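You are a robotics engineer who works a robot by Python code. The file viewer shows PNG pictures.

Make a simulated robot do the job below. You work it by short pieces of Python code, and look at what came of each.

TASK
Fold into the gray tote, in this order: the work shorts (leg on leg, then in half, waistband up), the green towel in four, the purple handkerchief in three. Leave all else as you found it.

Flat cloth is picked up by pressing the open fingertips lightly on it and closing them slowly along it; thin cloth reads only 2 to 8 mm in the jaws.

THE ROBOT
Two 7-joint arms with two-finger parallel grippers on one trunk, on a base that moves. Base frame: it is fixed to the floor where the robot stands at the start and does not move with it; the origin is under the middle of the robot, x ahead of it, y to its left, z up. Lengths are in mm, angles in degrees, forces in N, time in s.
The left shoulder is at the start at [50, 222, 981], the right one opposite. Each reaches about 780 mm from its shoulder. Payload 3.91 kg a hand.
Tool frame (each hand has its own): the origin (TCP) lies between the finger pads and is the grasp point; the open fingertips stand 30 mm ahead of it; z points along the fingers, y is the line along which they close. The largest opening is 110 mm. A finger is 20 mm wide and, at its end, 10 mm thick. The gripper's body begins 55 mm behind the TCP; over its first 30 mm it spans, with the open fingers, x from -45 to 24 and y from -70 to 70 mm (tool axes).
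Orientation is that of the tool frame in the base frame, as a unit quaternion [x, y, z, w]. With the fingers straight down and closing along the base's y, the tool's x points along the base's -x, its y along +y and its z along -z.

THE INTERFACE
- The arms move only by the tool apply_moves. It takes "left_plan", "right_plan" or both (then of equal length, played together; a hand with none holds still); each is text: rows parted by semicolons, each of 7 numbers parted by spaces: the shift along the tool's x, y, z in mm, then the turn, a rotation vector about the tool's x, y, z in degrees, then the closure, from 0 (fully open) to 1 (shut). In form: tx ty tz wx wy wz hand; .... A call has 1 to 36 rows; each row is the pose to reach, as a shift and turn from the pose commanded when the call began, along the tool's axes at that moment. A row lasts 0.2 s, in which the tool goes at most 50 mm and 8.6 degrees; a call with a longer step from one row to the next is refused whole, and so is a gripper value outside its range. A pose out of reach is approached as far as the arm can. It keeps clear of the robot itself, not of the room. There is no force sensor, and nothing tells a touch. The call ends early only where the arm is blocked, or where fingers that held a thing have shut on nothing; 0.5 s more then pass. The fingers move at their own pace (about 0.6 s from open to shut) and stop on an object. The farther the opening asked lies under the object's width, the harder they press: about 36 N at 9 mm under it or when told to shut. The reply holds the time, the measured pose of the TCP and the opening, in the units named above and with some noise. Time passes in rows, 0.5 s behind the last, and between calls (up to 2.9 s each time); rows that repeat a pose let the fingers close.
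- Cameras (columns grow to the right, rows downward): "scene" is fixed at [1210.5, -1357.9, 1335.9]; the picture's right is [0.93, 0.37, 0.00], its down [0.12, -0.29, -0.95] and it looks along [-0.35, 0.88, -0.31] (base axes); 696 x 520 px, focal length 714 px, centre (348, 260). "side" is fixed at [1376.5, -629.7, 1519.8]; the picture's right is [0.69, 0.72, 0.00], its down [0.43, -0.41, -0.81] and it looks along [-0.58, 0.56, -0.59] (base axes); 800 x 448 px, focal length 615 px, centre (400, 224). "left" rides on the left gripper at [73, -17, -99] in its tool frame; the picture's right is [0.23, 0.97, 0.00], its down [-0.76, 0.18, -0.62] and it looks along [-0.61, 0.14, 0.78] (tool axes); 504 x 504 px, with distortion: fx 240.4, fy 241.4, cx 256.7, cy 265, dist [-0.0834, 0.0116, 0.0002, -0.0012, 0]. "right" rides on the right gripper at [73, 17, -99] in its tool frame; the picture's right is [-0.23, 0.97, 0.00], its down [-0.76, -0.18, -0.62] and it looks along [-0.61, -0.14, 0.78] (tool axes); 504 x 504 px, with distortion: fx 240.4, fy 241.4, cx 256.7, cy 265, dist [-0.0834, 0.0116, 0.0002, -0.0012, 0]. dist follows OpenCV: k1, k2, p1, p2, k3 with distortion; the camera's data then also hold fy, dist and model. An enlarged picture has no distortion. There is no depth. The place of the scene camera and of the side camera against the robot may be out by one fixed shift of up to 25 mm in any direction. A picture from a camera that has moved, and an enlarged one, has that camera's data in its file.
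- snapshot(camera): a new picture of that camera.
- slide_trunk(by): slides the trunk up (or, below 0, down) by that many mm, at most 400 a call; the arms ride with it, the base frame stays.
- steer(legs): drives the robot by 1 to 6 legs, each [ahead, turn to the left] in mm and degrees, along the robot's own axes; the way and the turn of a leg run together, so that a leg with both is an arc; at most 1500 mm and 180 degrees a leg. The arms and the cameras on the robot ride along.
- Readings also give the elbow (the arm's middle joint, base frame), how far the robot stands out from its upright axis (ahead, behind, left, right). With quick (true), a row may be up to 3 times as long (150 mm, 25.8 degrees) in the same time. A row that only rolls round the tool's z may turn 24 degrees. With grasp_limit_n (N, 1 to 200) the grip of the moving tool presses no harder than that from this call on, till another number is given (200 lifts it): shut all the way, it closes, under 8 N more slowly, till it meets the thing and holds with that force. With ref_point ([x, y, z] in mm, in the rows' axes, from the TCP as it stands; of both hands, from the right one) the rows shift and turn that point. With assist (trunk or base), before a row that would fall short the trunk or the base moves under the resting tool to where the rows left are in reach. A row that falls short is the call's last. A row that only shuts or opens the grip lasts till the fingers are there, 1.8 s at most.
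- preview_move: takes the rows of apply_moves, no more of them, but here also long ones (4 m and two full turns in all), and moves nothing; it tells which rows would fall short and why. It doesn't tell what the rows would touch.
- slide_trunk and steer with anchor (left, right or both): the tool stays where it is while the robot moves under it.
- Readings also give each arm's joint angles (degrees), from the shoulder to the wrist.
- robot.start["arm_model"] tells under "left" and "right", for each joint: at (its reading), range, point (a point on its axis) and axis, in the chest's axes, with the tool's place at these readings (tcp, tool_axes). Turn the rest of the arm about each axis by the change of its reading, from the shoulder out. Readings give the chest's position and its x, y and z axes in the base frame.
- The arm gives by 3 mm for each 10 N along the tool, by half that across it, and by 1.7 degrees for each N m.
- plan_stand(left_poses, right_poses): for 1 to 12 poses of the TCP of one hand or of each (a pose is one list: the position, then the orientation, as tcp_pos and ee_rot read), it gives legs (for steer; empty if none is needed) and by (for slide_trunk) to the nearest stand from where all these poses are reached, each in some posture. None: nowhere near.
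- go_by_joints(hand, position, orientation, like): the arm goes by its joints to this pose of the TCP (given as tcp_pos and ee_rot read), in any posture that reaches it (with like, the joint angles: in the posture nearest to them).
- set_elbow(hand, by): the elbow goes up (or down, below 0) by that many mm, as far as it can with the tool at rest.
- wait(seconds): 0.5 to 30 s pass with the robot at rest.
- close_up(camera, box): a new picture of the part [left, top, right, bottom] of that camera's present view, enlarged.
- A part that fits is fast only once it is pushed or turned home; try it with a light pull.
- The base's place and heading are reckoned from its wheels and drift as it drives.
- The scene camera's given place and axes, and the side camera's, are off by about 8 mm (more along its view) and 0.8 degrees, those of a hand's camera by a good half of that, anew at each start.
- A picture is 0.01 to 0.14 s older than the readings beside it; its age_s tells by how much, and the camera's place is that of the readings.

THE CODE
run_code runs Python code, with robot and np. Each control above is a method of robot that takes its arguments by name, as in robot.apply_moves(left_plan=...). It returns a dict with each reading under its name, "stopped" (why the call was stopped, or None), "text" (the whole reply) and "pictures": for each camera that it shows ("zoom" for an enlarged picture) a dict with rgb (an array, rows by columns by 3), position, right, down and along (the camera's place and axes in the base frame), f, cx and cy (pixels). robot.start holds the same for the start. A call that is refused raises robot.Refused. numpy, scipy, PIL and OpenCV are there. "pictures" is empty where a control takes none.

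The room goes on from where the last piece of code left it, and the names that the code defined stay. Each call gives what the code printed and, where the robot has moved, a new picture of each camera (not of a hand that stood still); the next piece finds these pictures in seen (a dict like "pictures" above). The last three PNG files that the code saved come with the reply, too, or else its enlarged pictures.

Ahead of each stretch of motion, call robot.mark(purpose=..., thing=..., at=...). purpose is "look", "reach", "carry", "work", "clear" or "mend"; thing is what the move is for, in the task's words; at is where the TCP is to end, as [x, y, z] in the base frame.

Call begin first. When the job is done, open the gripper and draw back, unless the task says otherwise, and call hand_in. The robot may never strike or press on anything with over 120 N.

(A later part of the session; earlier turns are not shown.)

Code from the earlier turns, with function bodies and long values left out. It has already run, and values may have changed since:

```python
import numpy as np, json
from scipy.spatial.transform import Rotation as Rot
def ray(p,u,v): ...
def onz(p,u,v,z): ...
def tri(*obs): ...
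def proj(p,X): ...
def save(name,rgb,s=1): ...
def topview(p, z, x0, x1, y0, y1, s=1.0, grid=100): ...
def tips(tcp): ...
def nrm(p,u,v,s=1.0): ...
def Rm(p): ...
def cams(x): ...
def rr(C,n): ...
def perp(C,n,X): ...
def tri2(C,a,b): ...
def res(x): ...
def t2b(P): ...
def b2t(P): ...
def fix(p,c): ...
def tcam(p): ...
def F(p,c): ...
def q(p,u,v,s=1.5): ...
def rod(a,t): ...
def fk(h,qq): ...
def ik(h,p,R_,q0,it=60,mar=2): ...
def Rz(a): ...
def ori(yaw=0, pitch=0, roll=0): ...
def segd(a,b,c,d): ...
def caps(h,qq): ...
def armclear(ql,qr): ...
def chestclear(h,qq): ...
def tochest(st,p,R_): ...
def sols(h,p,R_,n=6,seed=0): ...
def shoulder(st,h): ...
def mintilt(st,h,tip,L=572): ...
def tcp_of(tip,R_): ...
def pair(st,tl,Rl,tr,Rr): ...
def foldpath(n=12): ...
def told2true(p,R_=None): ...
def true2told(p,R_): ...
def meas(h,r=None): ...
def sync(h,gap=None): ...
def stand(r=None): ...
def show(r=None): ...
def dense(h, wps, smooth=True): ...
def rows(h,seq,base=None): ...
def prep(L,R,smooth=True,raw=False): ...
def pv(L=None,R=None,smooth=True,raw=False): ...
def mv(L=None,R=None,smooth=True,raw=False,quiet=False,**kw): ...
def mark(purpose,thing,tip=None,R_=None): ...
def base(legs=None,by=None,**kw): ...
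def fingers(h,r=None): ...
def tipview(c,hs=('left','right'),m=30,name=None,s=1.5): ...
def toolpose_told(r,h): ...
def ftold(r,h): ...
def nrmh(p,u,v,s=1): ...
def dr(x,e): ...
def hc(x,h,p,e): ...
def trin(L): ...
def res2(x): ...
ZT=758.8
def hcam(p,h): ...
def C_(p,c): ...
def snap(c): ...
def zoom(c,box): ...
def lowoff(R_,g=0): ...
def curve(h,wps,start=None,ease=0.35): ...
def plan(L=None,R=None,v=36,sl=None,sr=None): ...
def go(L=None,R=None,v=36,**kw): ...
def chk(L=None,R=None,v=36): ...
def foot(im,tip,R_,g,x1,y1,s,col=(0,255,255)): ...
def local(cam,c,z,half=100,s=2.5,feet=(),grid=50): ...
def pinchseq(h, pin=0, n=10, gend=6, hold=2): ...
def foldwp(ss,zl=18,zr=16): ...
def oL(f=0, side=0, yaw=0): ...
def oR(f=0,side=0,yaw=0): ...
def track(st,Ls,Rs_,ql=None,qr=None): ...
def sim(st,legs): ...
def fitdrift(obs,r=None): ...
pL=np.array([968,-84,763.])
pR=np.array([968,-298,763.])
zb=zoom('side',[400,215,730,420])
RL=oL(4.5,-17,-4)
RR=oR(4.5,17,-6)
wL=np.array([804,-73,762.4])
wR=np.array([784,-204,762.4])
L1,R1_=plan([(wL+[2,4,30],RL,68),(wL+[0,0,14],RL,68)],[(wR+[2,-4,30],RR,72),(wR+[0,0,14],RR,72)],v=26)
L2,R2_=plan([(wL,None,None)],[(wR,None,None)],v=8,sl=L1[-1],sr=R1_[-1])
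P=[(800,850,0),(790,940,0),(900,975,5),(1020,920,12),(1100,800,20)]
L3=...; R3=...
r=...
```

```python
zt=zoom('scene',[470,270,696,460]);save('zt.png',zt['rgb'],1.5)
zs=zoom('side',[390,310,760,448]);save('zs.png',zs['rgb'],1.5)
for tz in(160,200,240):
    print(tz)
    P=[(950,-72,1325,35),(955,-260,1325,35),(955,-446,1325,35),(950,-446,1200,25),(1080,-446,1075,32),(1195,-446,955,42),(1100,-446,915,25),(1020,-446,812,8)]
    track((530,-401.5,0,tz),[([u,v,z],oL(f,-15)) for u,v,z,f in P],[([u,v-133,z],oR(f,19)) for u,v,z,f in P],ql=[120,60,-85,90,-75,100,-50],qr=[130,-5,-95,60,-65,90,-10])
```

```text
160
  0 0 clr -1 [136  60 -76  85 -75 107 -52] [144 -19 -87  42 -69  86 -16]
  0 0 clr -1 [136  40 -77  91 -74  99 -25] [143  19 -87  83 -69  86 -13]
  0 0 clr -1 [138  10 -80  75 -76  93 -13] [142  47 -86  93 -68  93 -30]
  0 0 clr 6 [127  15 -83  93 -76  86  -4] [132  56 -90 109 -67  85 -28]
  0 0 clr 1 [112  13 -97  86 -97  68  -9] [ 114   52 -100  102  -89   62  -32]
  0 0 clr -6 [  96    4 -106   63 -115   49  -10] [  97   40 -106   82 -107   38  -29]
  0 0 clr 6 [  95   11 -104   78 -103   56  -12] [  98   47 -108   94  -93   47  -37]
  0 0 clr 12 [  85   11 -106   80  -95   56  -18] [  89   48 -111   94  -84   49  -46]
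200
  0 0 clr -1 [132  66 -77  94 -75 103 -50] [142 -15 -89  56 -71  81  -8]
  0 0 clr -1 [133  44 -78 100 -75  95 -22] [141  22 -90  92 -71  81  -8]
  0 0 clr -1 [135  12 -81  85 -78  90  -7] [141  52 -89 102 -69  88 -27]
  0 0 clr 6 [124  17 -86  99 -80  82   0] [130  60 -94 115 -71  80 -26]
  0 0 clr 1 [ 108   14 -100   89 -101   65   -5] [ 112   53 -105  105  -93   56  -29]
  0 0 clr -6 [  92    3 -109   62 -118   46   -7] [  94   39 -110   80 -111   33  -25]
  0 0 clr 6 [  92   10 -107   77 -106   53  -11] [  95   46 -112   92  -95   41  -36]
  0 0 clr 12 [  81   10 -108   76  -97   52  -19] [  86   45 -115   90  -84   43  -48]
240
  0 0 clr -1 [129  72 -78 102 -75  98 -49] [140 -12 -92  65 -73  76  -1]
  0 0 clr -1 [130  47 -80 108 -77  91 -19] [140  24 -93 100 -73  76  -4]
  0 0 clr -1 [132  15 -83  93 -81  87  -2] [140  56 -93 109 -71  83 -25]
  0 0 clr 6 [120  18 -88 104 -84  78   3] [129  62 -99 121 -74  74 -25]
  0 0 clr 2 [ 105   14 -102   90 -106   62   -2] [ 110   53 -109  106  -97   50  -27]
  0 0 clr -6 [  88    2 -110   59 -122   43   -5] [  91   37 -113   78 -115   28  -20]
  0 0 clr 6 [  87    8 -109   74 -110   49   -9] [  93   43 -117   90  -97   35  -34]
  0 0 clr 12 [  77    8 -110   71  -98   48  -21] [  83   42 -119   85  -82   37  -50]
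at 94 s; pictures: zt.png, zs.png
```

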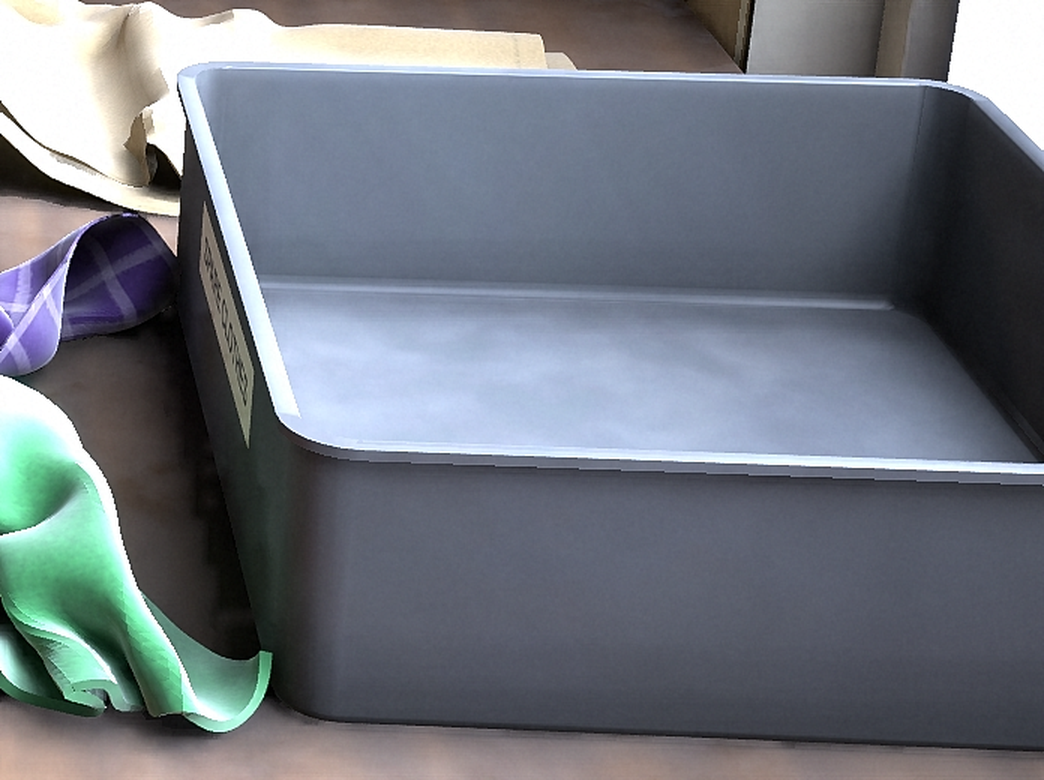

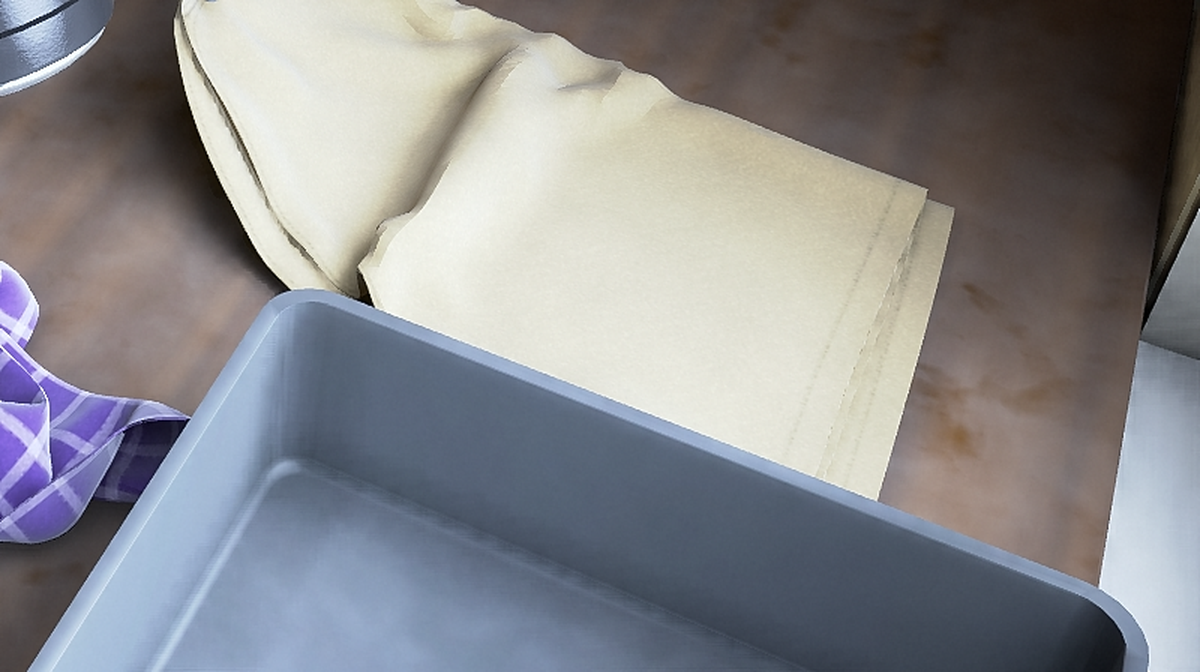

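```python
print('rim',tri(q(zt,215,66),q(zs,315,293)),tri(q(zt,925,84),q(zs,1098,592)))
for z in(868,872): print(z,[onz(*q(zt,u,v),z).round()[:2] for u,v in[(360,443),(1040,465),(222,69),(920,85),(298,412),(198,85),(985,112),(1040,168)]])
print('floor',[onz(*q(zt,u,v),762).round()[:2] for u,v in[(265,290),(885,310),(925,320),(1035,455)]],onz(*q(zs,287,470),762).round(),'base',onz(*q(zt,330,720),ZT).round(),onz(*q(zt,1040,750),ZT).round())
def Ry(f): return Rot.from_euler('y',-f,degrees=True).as_matrix()
def pairwp(P,sep=133,sl=-15,sr=19):
    return [([u,v,z],Ry(f)@oL(0,sl),0) for u,v,z,f in P],[([u,v-sep,z],Ry(f)@oR(0,sr),0) for u,v,z,f in P]
WL,WR=pairwp([(815,-72,960,8),(880,-72,1090,20),(950,-72,1215,32)])
r=chk(WL,WR,v=30)
if 'short' not in r['text']:
    mark('carry','work shorts',[950,-72,1325],WL[-1][1])
    r=go(WL,WR,v=30)
    r=base(by=110)
    save('za.png',zoom('scene',[370,0,696,330])['rgb'],1.3)
```

```text
rim (array([ 931.2, -396. ,  870.6]), [1.5, 1.5]) (array([1244.4, -389.2,  867.5]), [0.5, 0.5])
868 [array([ 938., -750.]), array([1158., -749.]), array([ 936., -395.]), array([1241., -391.]), array([ 921., -729.]), array([ 923., -416.]), array([1258., -423.]), array([1257., -486.])]
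872 [array([ 937., -758.]), array([1155., -756.]), array([ 934., -406.]), array([1237., -402.]), array([ 919., -737.]), array([ 921., -427.]), array([1253., -433.]), array([1253., -496.])]
floor [array([ 962., -398.]), array([1238., -398.]), array([1252., -408.]), array([1253., -535.])] [ 929. -404.  762.] base [ 938. -746.  759.] [1176. -746.  759.]
left max step [35.3  3. ] rows 13
right max step [35.4  3. ] rows 13
every row is in reach
t 97.2 stopped None stand (np.float64(530.3), np.float64(-401.5), np.float64(-0.0), 51.0)
  left tip [ 948.4  -71.9 1216. ] dev [-1.6  0.1  1. ] ang 0.5 gap 7.2 q [133, 58, -72, 79, -74, 112, -62] elbow [ 703.   63. 1154.]
  right tip [ 947.8 -204.2 1214.5] dev [-2.2  0.8 -0.5] ang 0.2 gap 7.7 q [139, -19, -78, 40, -75, 90, -27] elbow [ 756. -510. 1243.]
t 99.3 stopped None stand (np.float64(530.3), np.float64(-401.5), np.float64(-0.0), 160.3)
  left tip [ 949.1  -72.3 1324.3] dev [0. 0. 0.] ang 0.0 gap 7.2 q [133, 58, -73, 80, -74, 111, -61] elbow [ 701.   64. 1263.]
  right tip [ 948.6 -204.7 1324.4] dev [0. 0. 0.] ang 0.0 gap 7.7 q [140, -19, -79, 40, -74, 89, -27] elbow [ 755. -510. 1353.]
at 100 s; pictures: scene, right, left, side, za.png
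```

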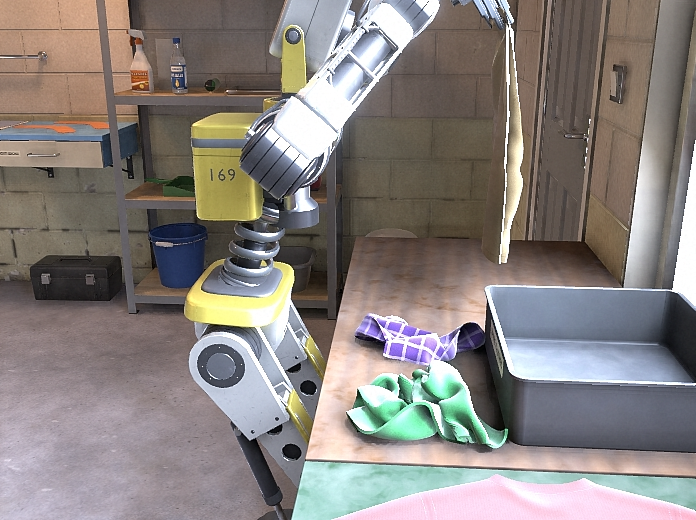

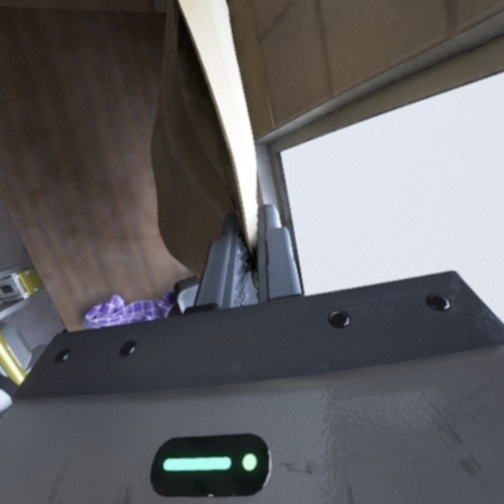

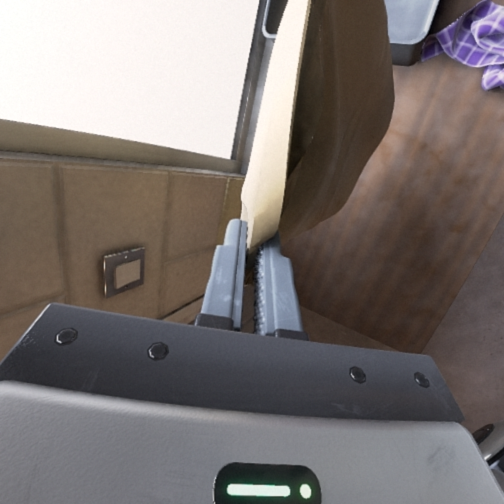

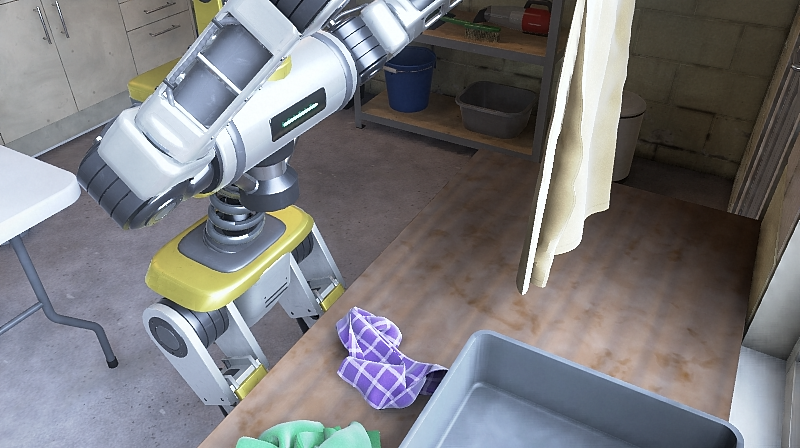

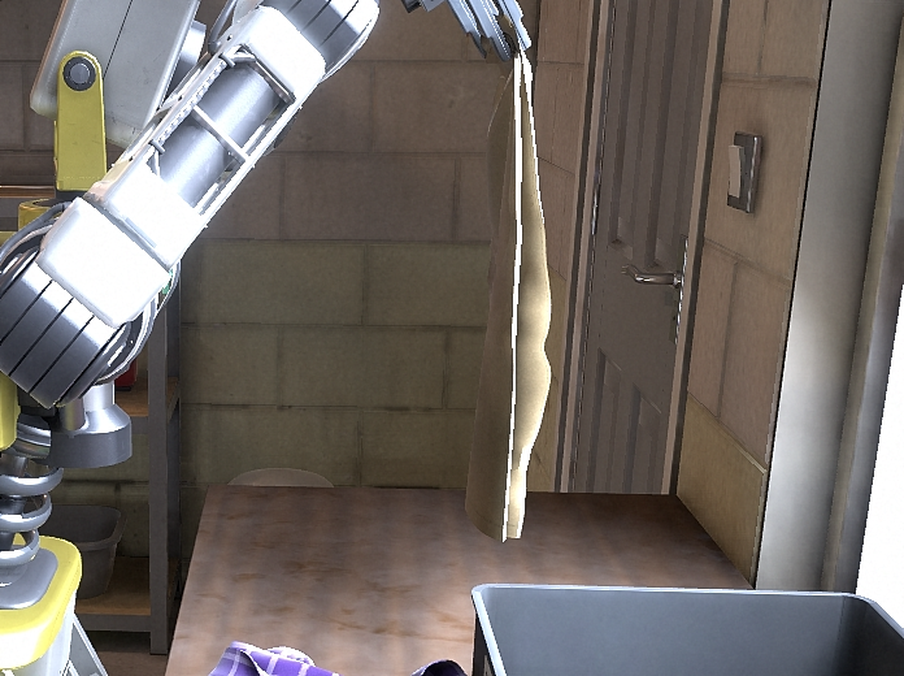

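```python
za=zoom('scene',[440,130,580,290]);zb=zoom('side',[440,90,700,320])
save('za.png',za['rgb'],1.5);save('zb.png',zb['rgb'],1.5)
```

```text
at 101 s; pictures: za.png, zb.png
```

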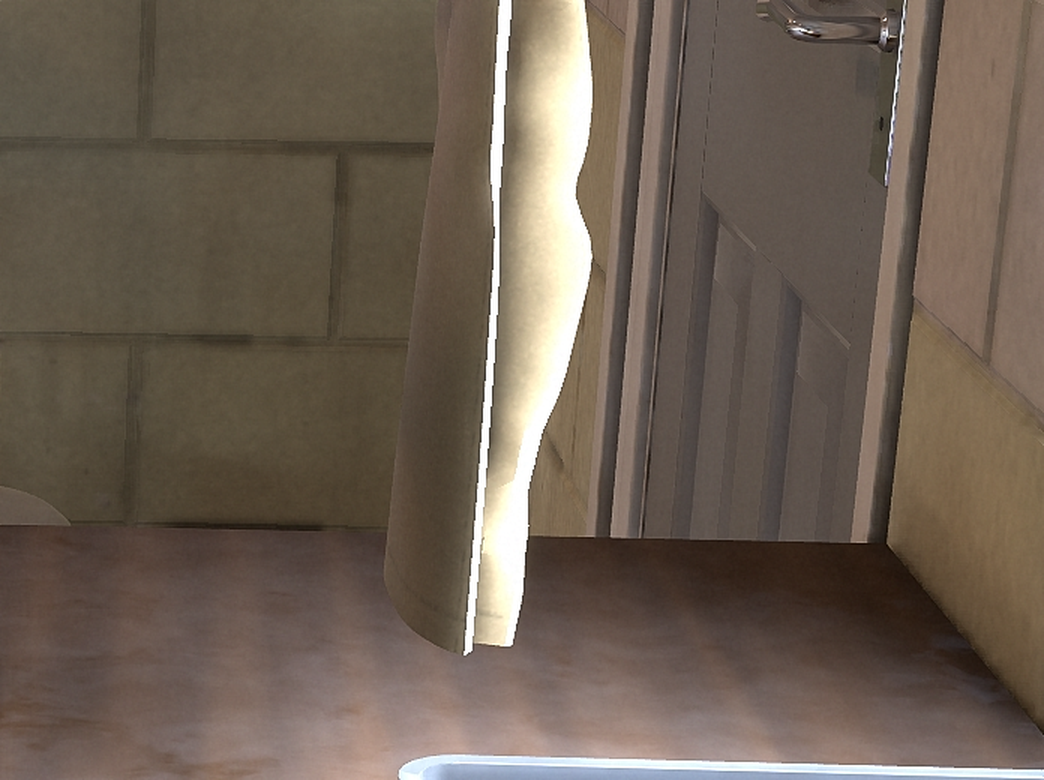

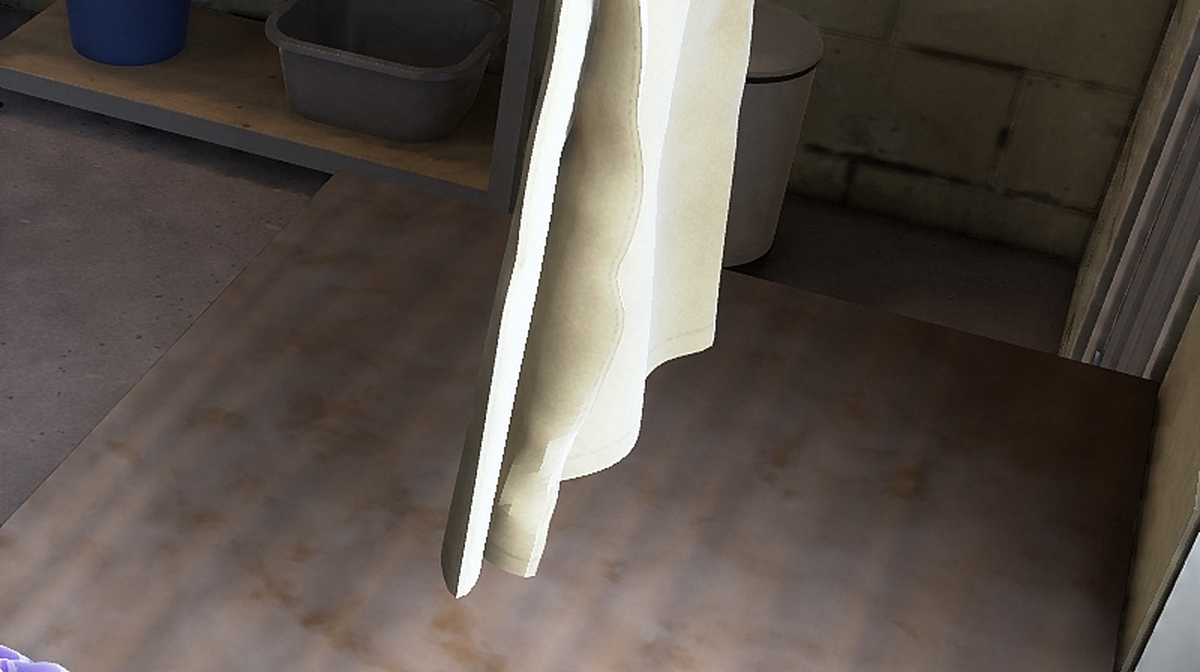

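```python
print(tri(q(za,467,655),q(zb,460,598)),tri(q(za,513,645),q(zb,536,576)))
for z in(880,890,900,910): print(z,onz(*q(zb,714,345),z).round(),onz(*q(zb,636,450),z).round())
```

```text
(array([ 950.1, -314.4,  884.6]), [0.0, 0.0]) (array([ 975.5, -266.9,  873.5]), [0.0, 0.0])
880 [1004.  -19.  880.] [ 992. -145.  880.]
890 [1006.  -34.  890.] [ 994. -158.  890.]
900 [1008.  -50.  900.] [ 996. -172.  900.]
910 [1010.  -65.  910.] [ 998. -185.  910.]
at 101 s; pictures: none, as the robot has not moved
```

```python
WL,WR=pairwp([(952,-95,1352,34),(958,-270,1355,34),(958,-455,1352,32),(952,-474,1310,26),(948,-474,1245,20)])
r=chk(WL,WR,v=26)
if 'short' not in r['text']:
    mark('carry','work shorts',WL[-1][0],WL[-1][1])
    r=go(WL,WR,v=26)
    za=zoom('scene',[450,200,696,440]);zb=zoom('side',[330,200,760,448])
    save('za.png',za['rgb'],1.5);save('zb.png',zb['rgb'],1.5)
```

```text
left max step [30.4  3.2] rows 20
right max step [30.5  3.3] rows 20
every row is in reach
t 105.0 stopped None stand (np.float64(530.3), np.float64(-401.5), np.float64(-0.0), 160.0)
  left tip [ 948.4 -474.1 1247.5] dev [ 0.4 -0.1  2.5] ang 0.7 gap 7.2 q [130, 8, -81, 76, -69, 91, -17] elbow [ 806. -160. 1333.]
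  right tip [ 947.6 -606.8 1244.4] dev [-0.4  0.2 -0.6] ang 0.4 gap 7.7 q [126, 53, -77, 95, -64, 100, -40] elbow [ 734. -851. 1257.]
at 106 s; pictures: scene, right, left, side, za.png, zb.png
```

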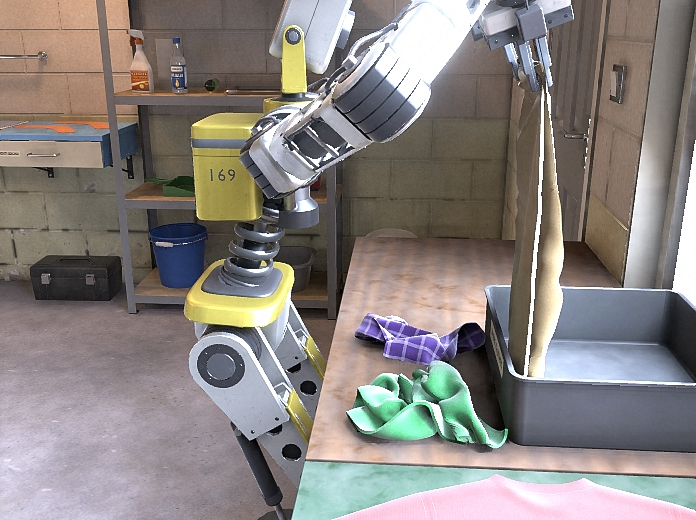

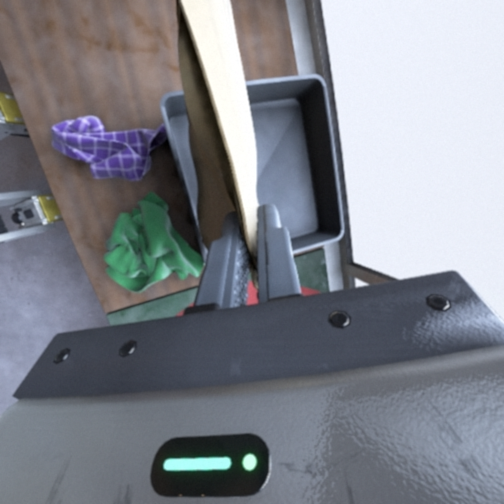

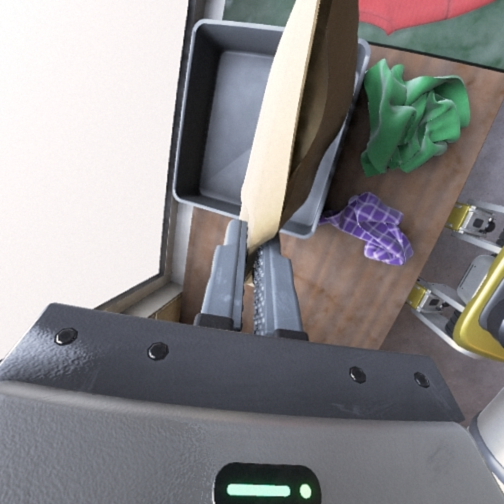

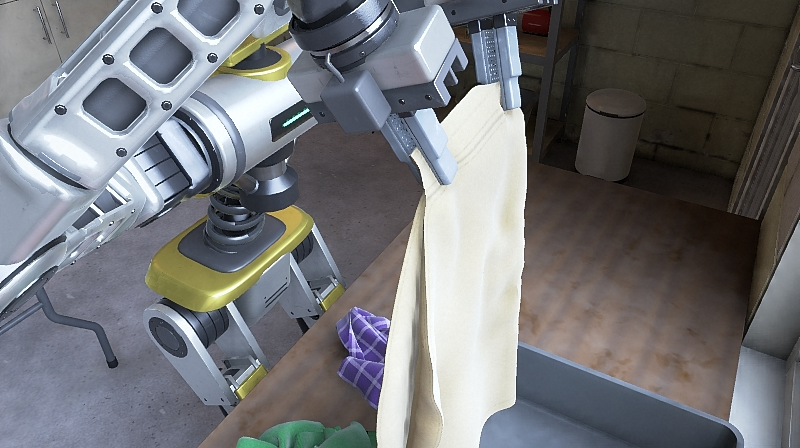

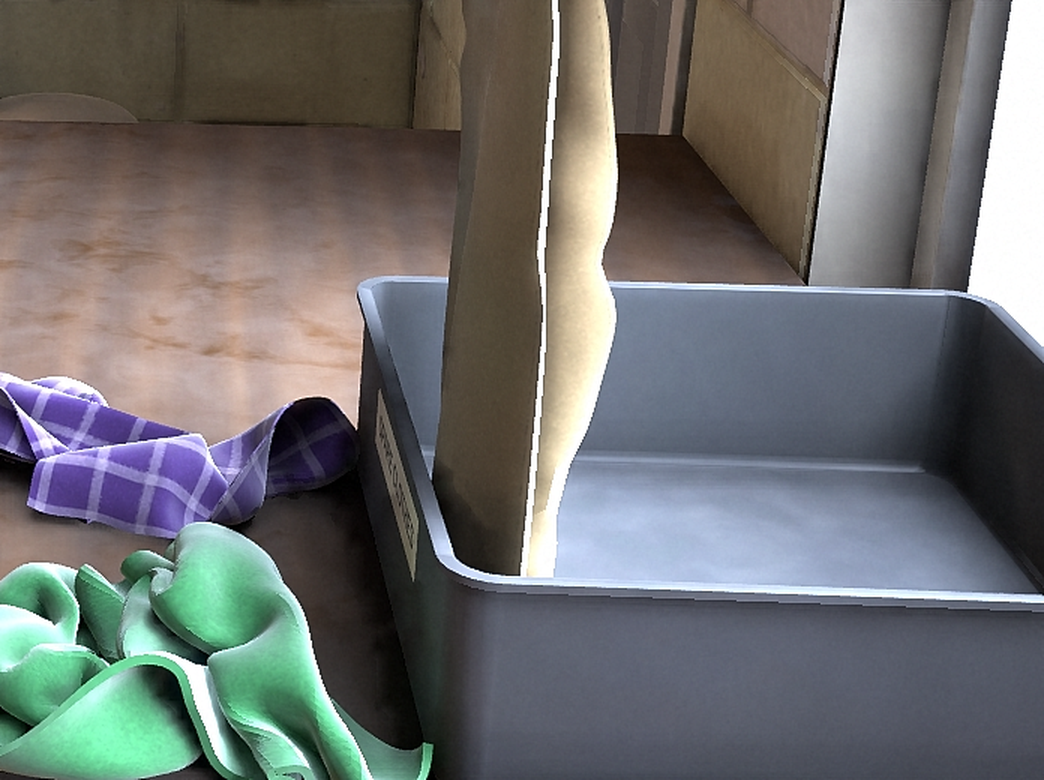

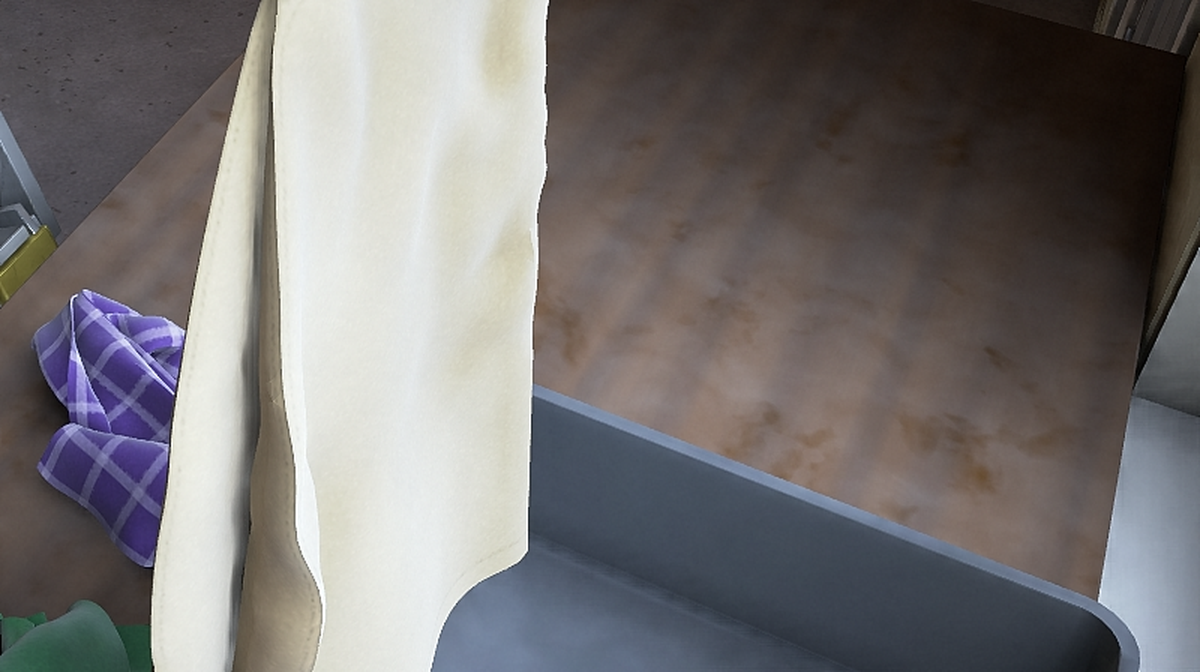

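```python
print([onz(*q(zb,528,552),z).round() for z in(815,825,835)])
def pairwp(P,sep=133,sl=-15,sr=19):
    L=[];R_=[]
    for u,v,z,f,yaw in P:
        c=np.array([u,v-sep/2,z]);M=Rz(yaw)
        L.append((c+M@[0,sep/2,0],M@Ry(f)@oL(0,sl),0));R_.append((c-M@[0,sep/2,0],M@Ry(f)@oR(0,sr),0))
    return L,R_
WL,WR=pairwp([(926,-476,1226,16,12),(962,-476,1190,18,10),(1020,-468,1138,24,4),(1100,-458,1064,30,0),(1190,-450,972,36,0)])
r=chk(WL,WR,v=20)
if 'short' not in r['text']:
    mark('work','work shorts',WL[-1][0],WL[-1][1])
    r=go(WL,WR,v=20)
    za=zoom('scene',[450,200,696,440]);save('za.png',za['rgb'],1.5)
    HL=snap('left');HR=snap('right')
    save('top.png',np.hstack([topview(HL,ZT+8,880,1290,-800,-360,1.3,50),topview(HR,ZT+8,880,1290,-800,-360,1.3,50)]))
```

```text
[array([1003., -447.,  815.]), array([1005., -455.,  825.]), array([1006., -463.,  835.])]
left max step [23.5  3. ] rows 23
right max step [22.3  2.9] rows 23
every row is in reach
t 112.5 stopped None stand (np.float64(530.3), np.float64(-401.5), np.float64(-0.0), 160.6)
  left tip [1189.9 -450.3  975. ] dev [-0.1 -0.3  3. ] ang 0.3 gap 7.0 q [97, 4, -103, 58, -100, 51, -33] elbow [ 876. -177. 1175.]
  right tip [1191.1 -582.8  973.6] dev [1.1 0.2 1.6] ang 0.3 gap 7.7 q [90, 40, -90, 75, -94, 50, -61] elbow [ 819. -800. 1141.]
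at 113 s; pictures: scene, right, left, side, za.png, top.png
```

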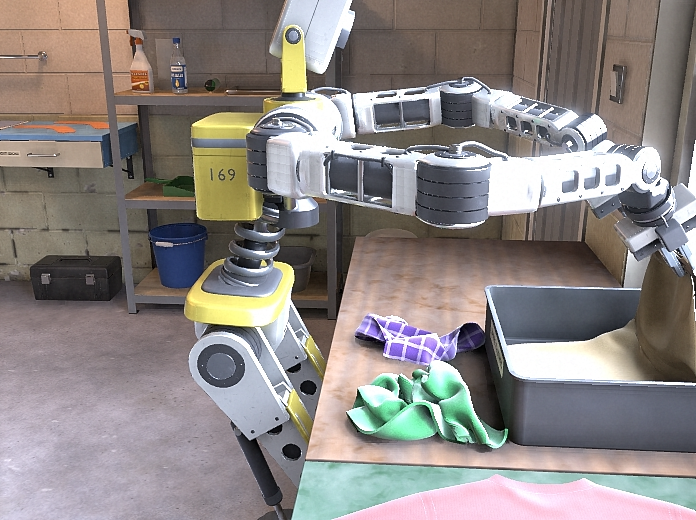

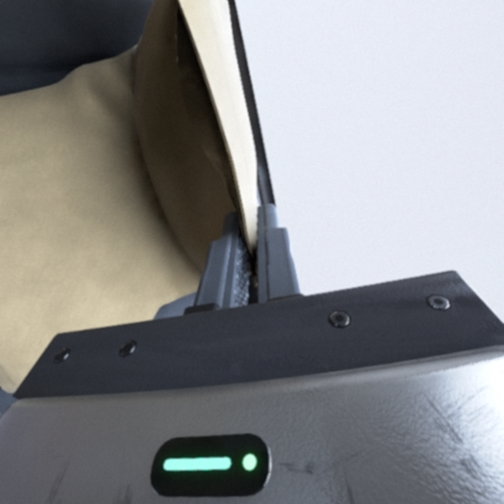

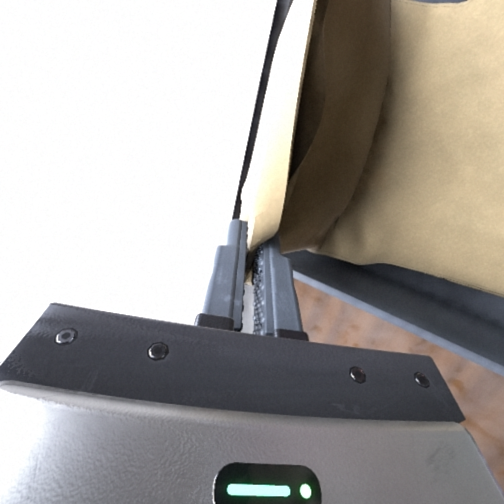

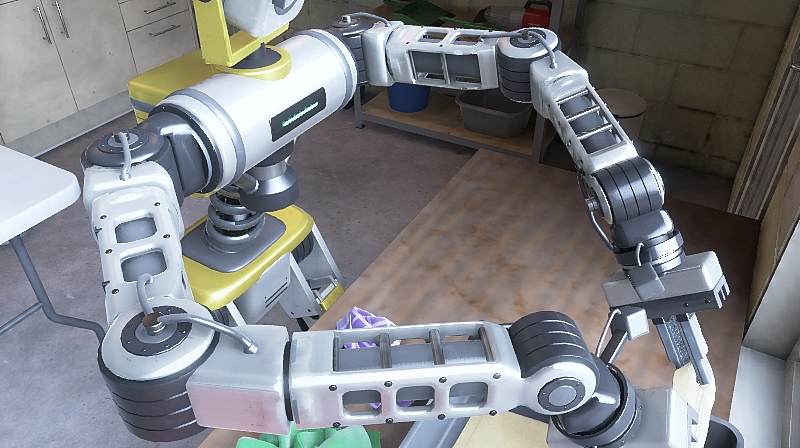

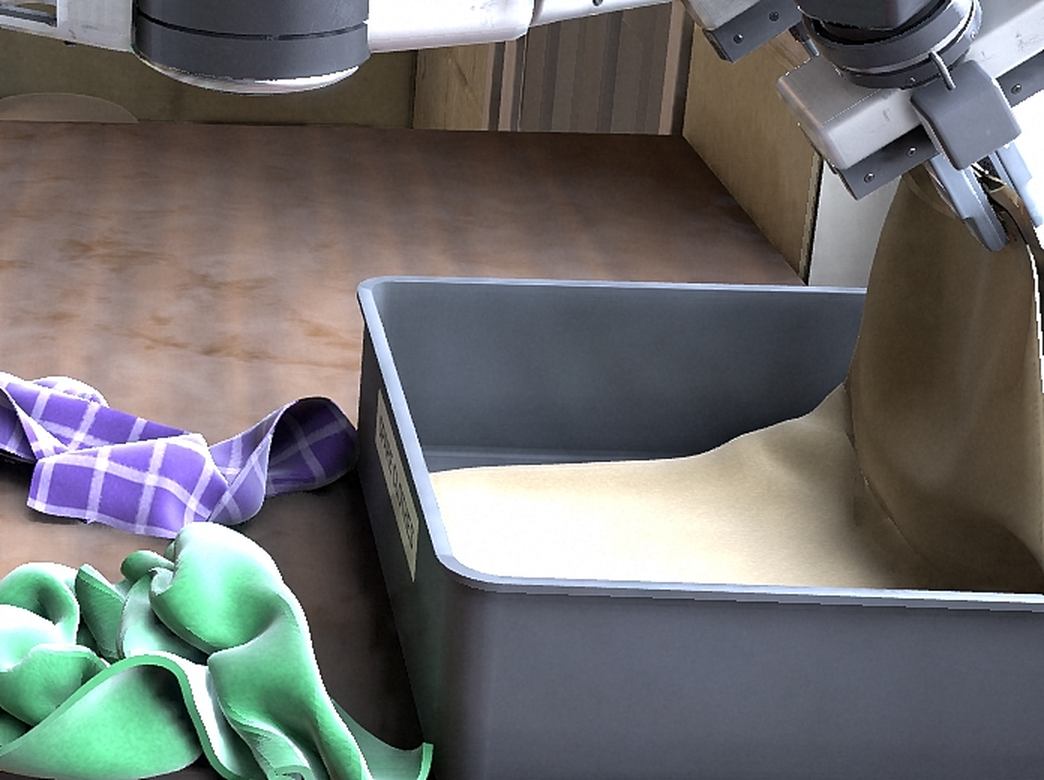

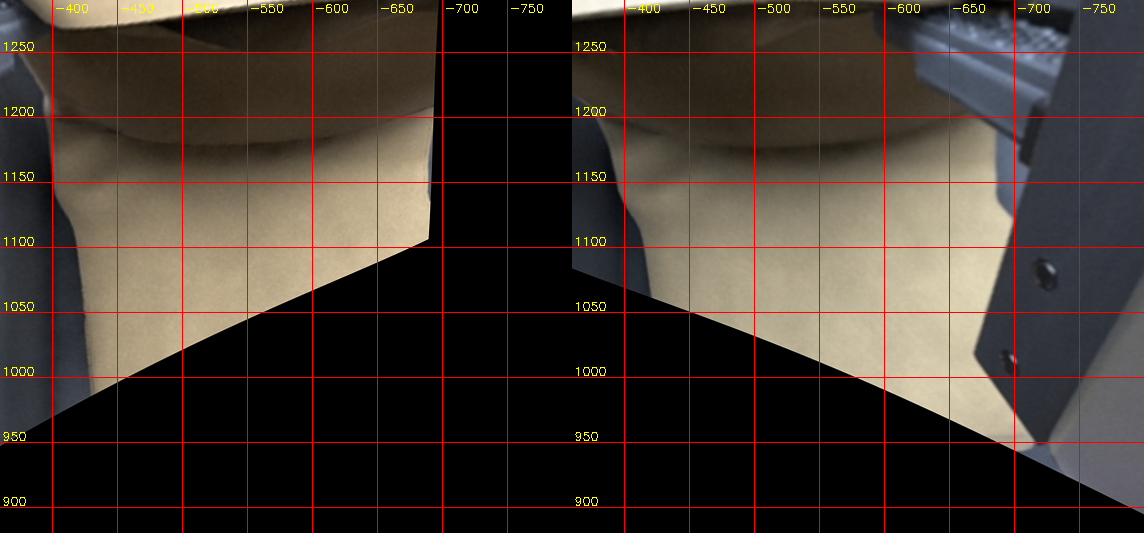

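```python
WL,WR=pairwp([(1165,-444,955,34,0),(1115,-440,938,30,0),(1058,-438,905,24,0),(1014,-437,855,16,0),(998,-437,817,10,0)])
r=chk(WL,WR,v=20)
if 'short' not in r['text']:
    mark('work','work shorts',WL[-1][0],WL[-1][1])
    r=go(WL,WR,v=20)
    za=zoom('scene',[450,200,696,440]);save('za.png',za['rgb'],1.5)
    HL=snap('left');HR=snap('right')
    save('top.png',np.hstack([topview(HL,ZT+20,880,1290,-800,-360,1.3,50),topview(HR,ZT+20,880,1290,-800,-360,1.3,50)]))
```

```text
left max step [22.8  2.7] rows 13
right max step [22.8  2.7] rows 13
every row is in reach
t 116.1 stopped None stand (np.float64(530.3), np.float64(-401.5), np.float64(-0.0), 163.3)
  left tip [ 999.1 -438.3  819.7] dev [ 1.1 -1.3  2.7] ang 0.3 gap 6.7 q [88, 14, -110, 88, -98, 53, -13] elbow [ 873. -125. 1128.]
  right tip [ 999.3 -569.9  817.7] dev [1.3 0.1 0.7] ang 0.4 gap 7.4 q [80, 52, -100, 101, -95, 53, -42] elbow [ 776. -845. 1105.]
at 116 s; pictures: scene, right, left, side, za.png, top.png
```

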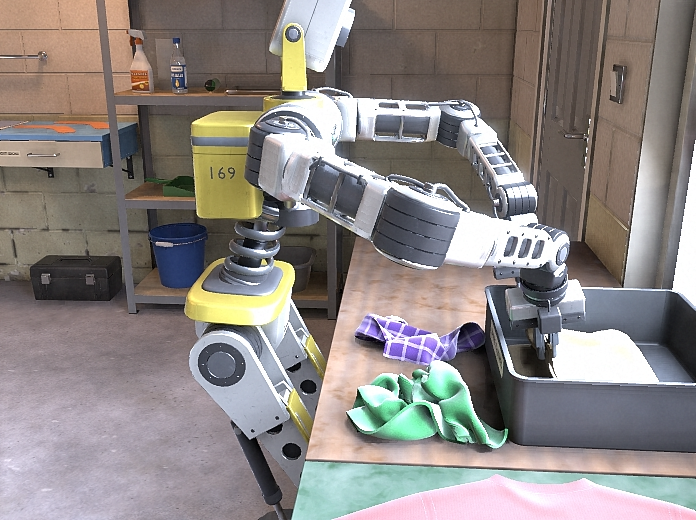

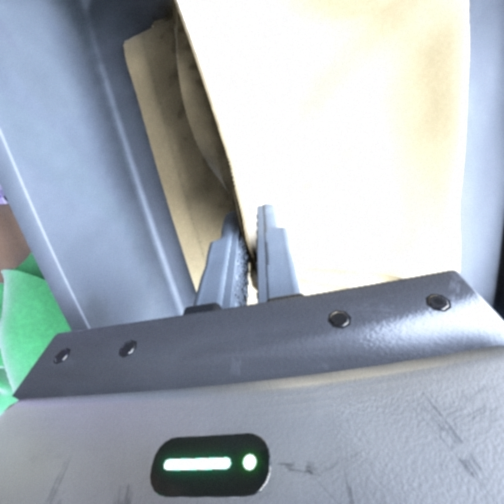

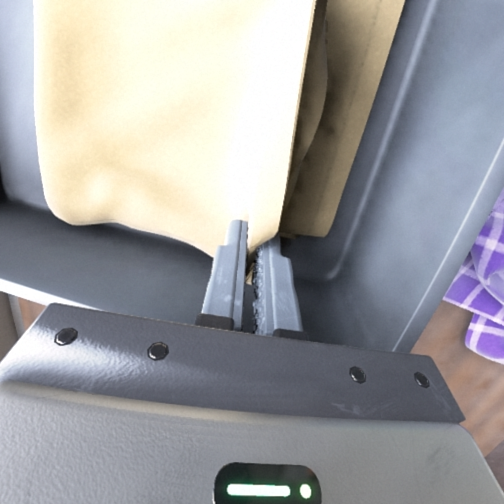

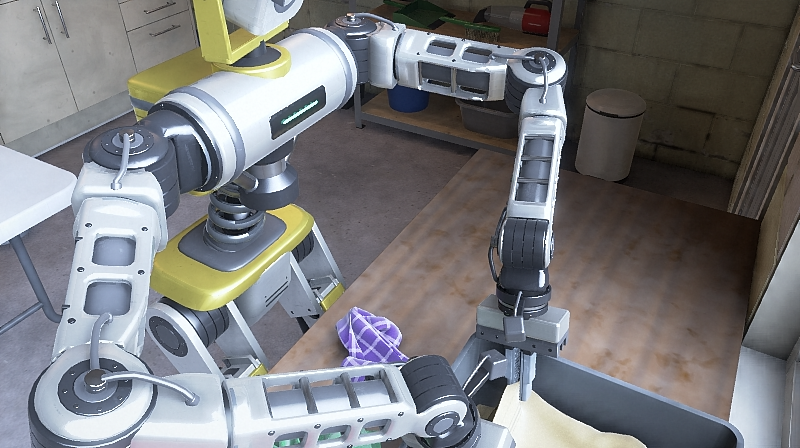

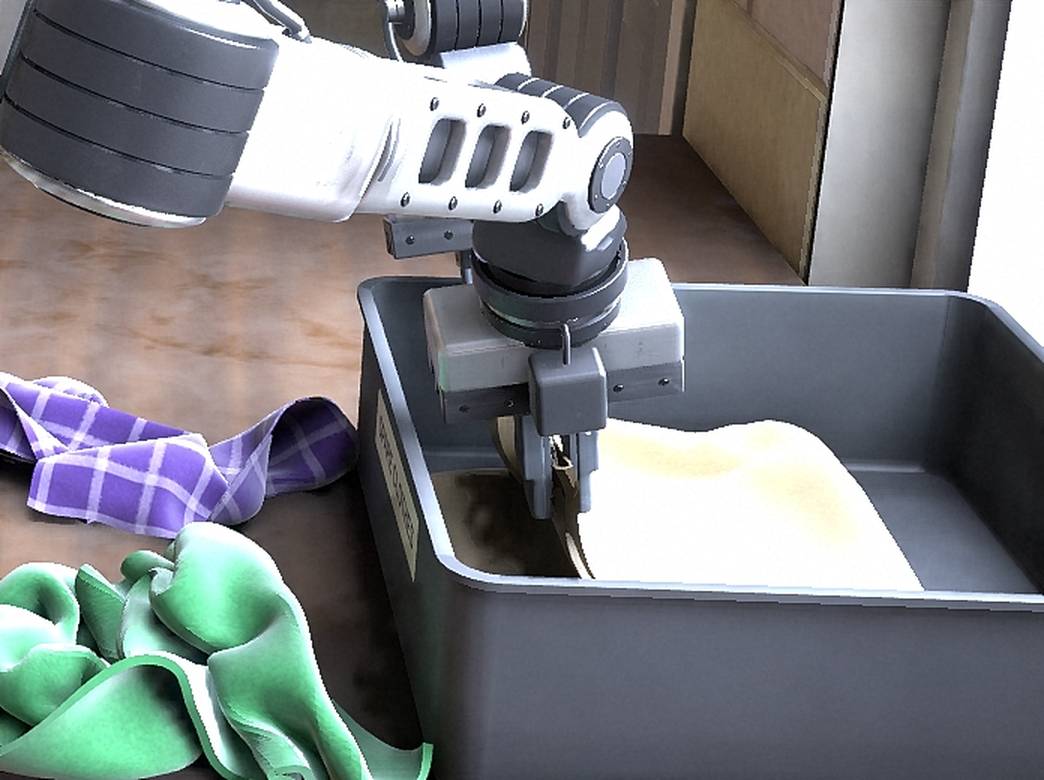

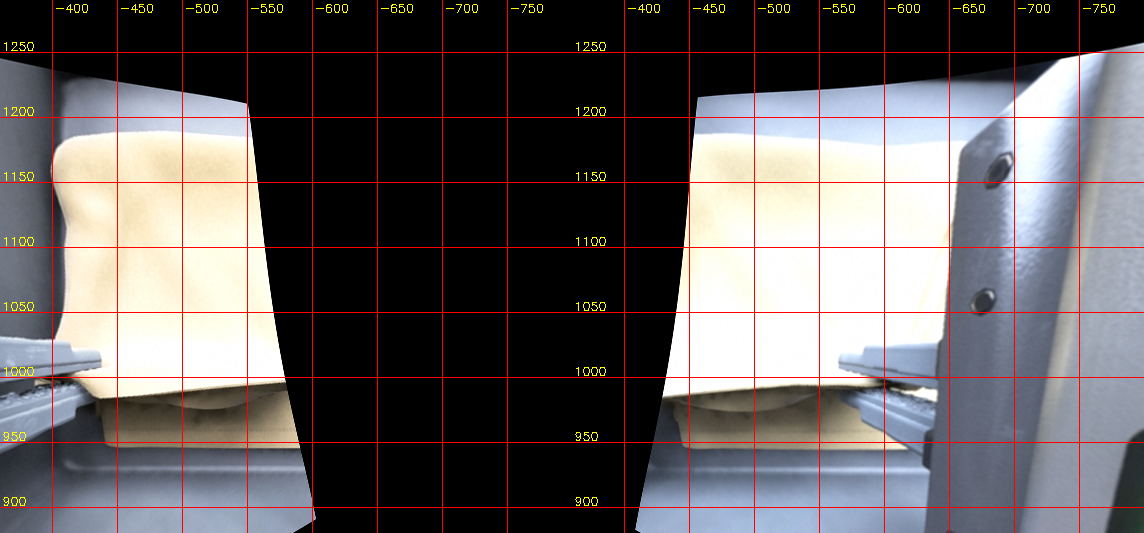

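```python
def withgap(W,gs): return [(p,R_,g) for (p,R_,_),g in zip(W,gs)]
WL,WR=pairwp([(976,-440,817,3,0),(970,-442,836,0,0),(962,-442,872,0,0),(962,-442,900,0,0)])
L1,R1_=plan(withgap(WL,[42]*4),withgap(WR,[42]*4),v=16)
L2,R2_=plan([([960,-400,960],oL(0,-10),50),([930,-330,1010],ori(50,0),60)],[([945,-590,960],oR(0,12),50),([880,-640,1010],ori(-60,0),60)],v=36,sl=L1[-1],sr=R1_[-1])
r=pv(L1+L2,R1_+R2_,raw=True)
if 'short' not in r['text']:
    mark('clear','work shorts',L2[-1][0],L2[-1][1])
    r=mv(L1+L2,R1_+R2_,raw=True)
    za=zoom('scene',[450,230,696,440]);save('za.png',za['rgb'],1.5)
    HL=snap('left');HR=snap('right')
    save('top.png',np.hstack([topview(HL,ZT+20,880,1290,-800,-360,1.3,50),topview(HR,ZT+20,880,1290,-800,-360,1.3,50)]))
```

```text
left max step [31.9  7.1] rows 18
right max step [25.8  5.8] rows 18
every row is in reach
t 120.3 stopped None stand (np.float64(530.3), np.float64(-401.5), np.float64(-0.0), 160.3)
  left tip [ 930.  -330.9 1012.4] dev [-0.  -0.9  2.4] ang 0.3 gap 60.7 q [109, 28, -95, 104, -73, 90, -55] elbow [ 837.  -56. 1227.]
  right tip [ 881.  -640.2 1010.1] dev [ 1.  -0.2  0.1] ang 0.4 gap 58.6 q [106, 63, -89, 123, -76, 98, -58] elbow [ 727. -880. 1184.]
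at 120 s; pictures: scene, right, left, side, za.png, top.png
```

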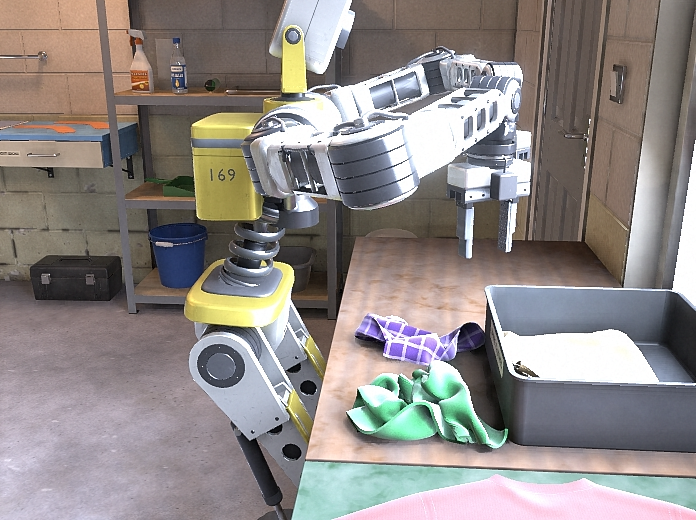

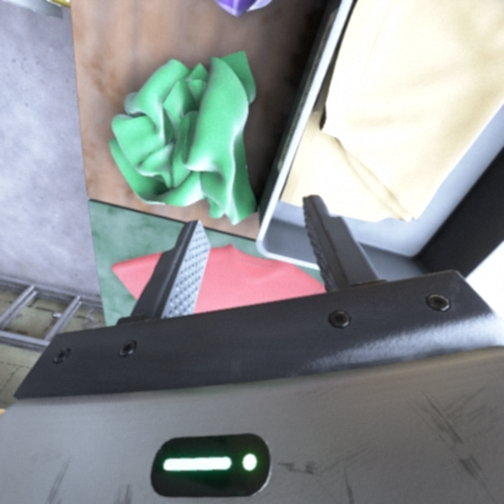

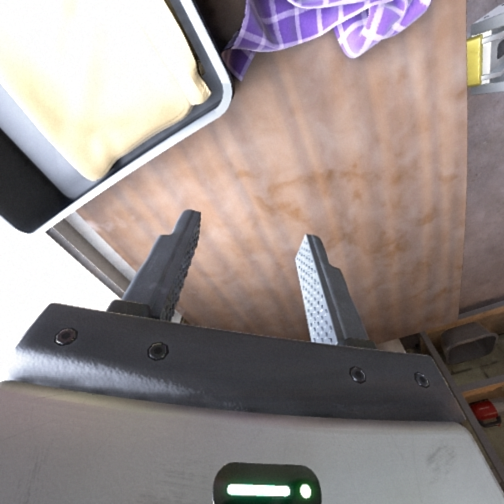

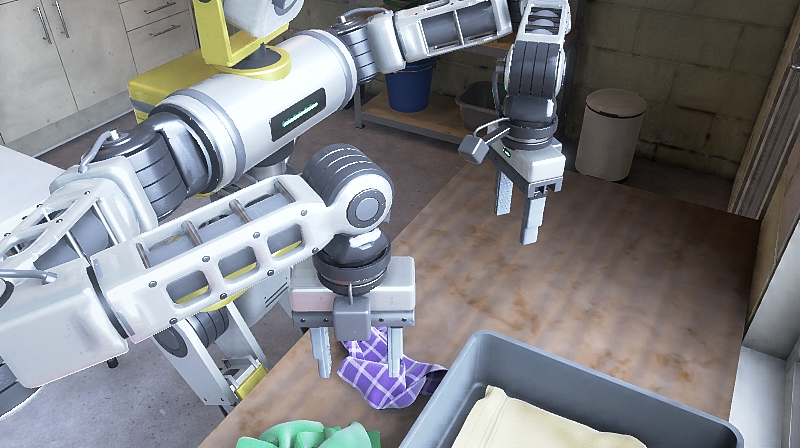

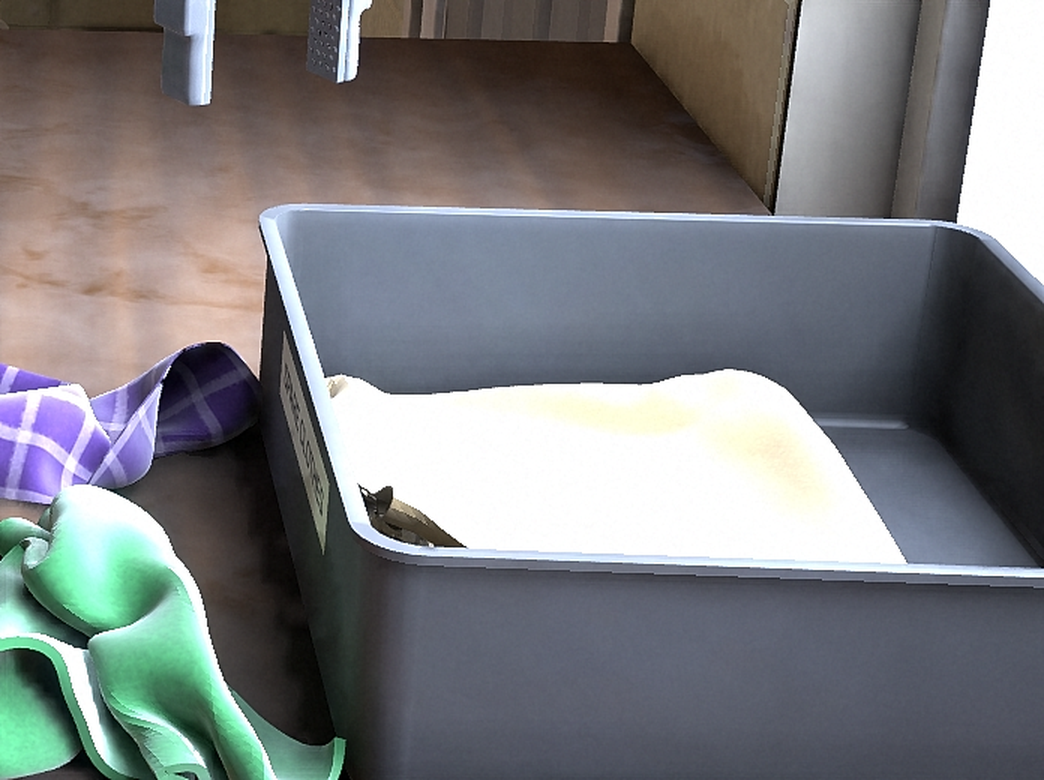

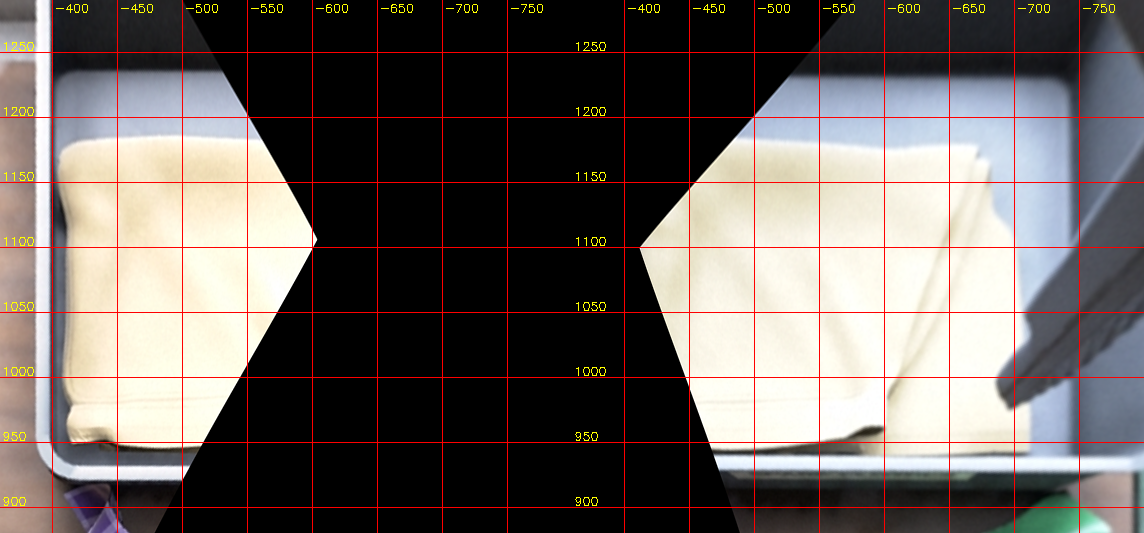

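```python
save('zs.png',zoom('side',[430,360,670,448])['rgb'],1.4)
TW1=zoom('right',[85,40,275,230]);save('t1.png',TW1['rgb'],2)
TW2=zoom('scene',[335,345,525,465]);save('t2.png',TW2['rgb'],1.7)
```

```text
at 120 s; pictures: zs.png, t1.png, t2.png
```

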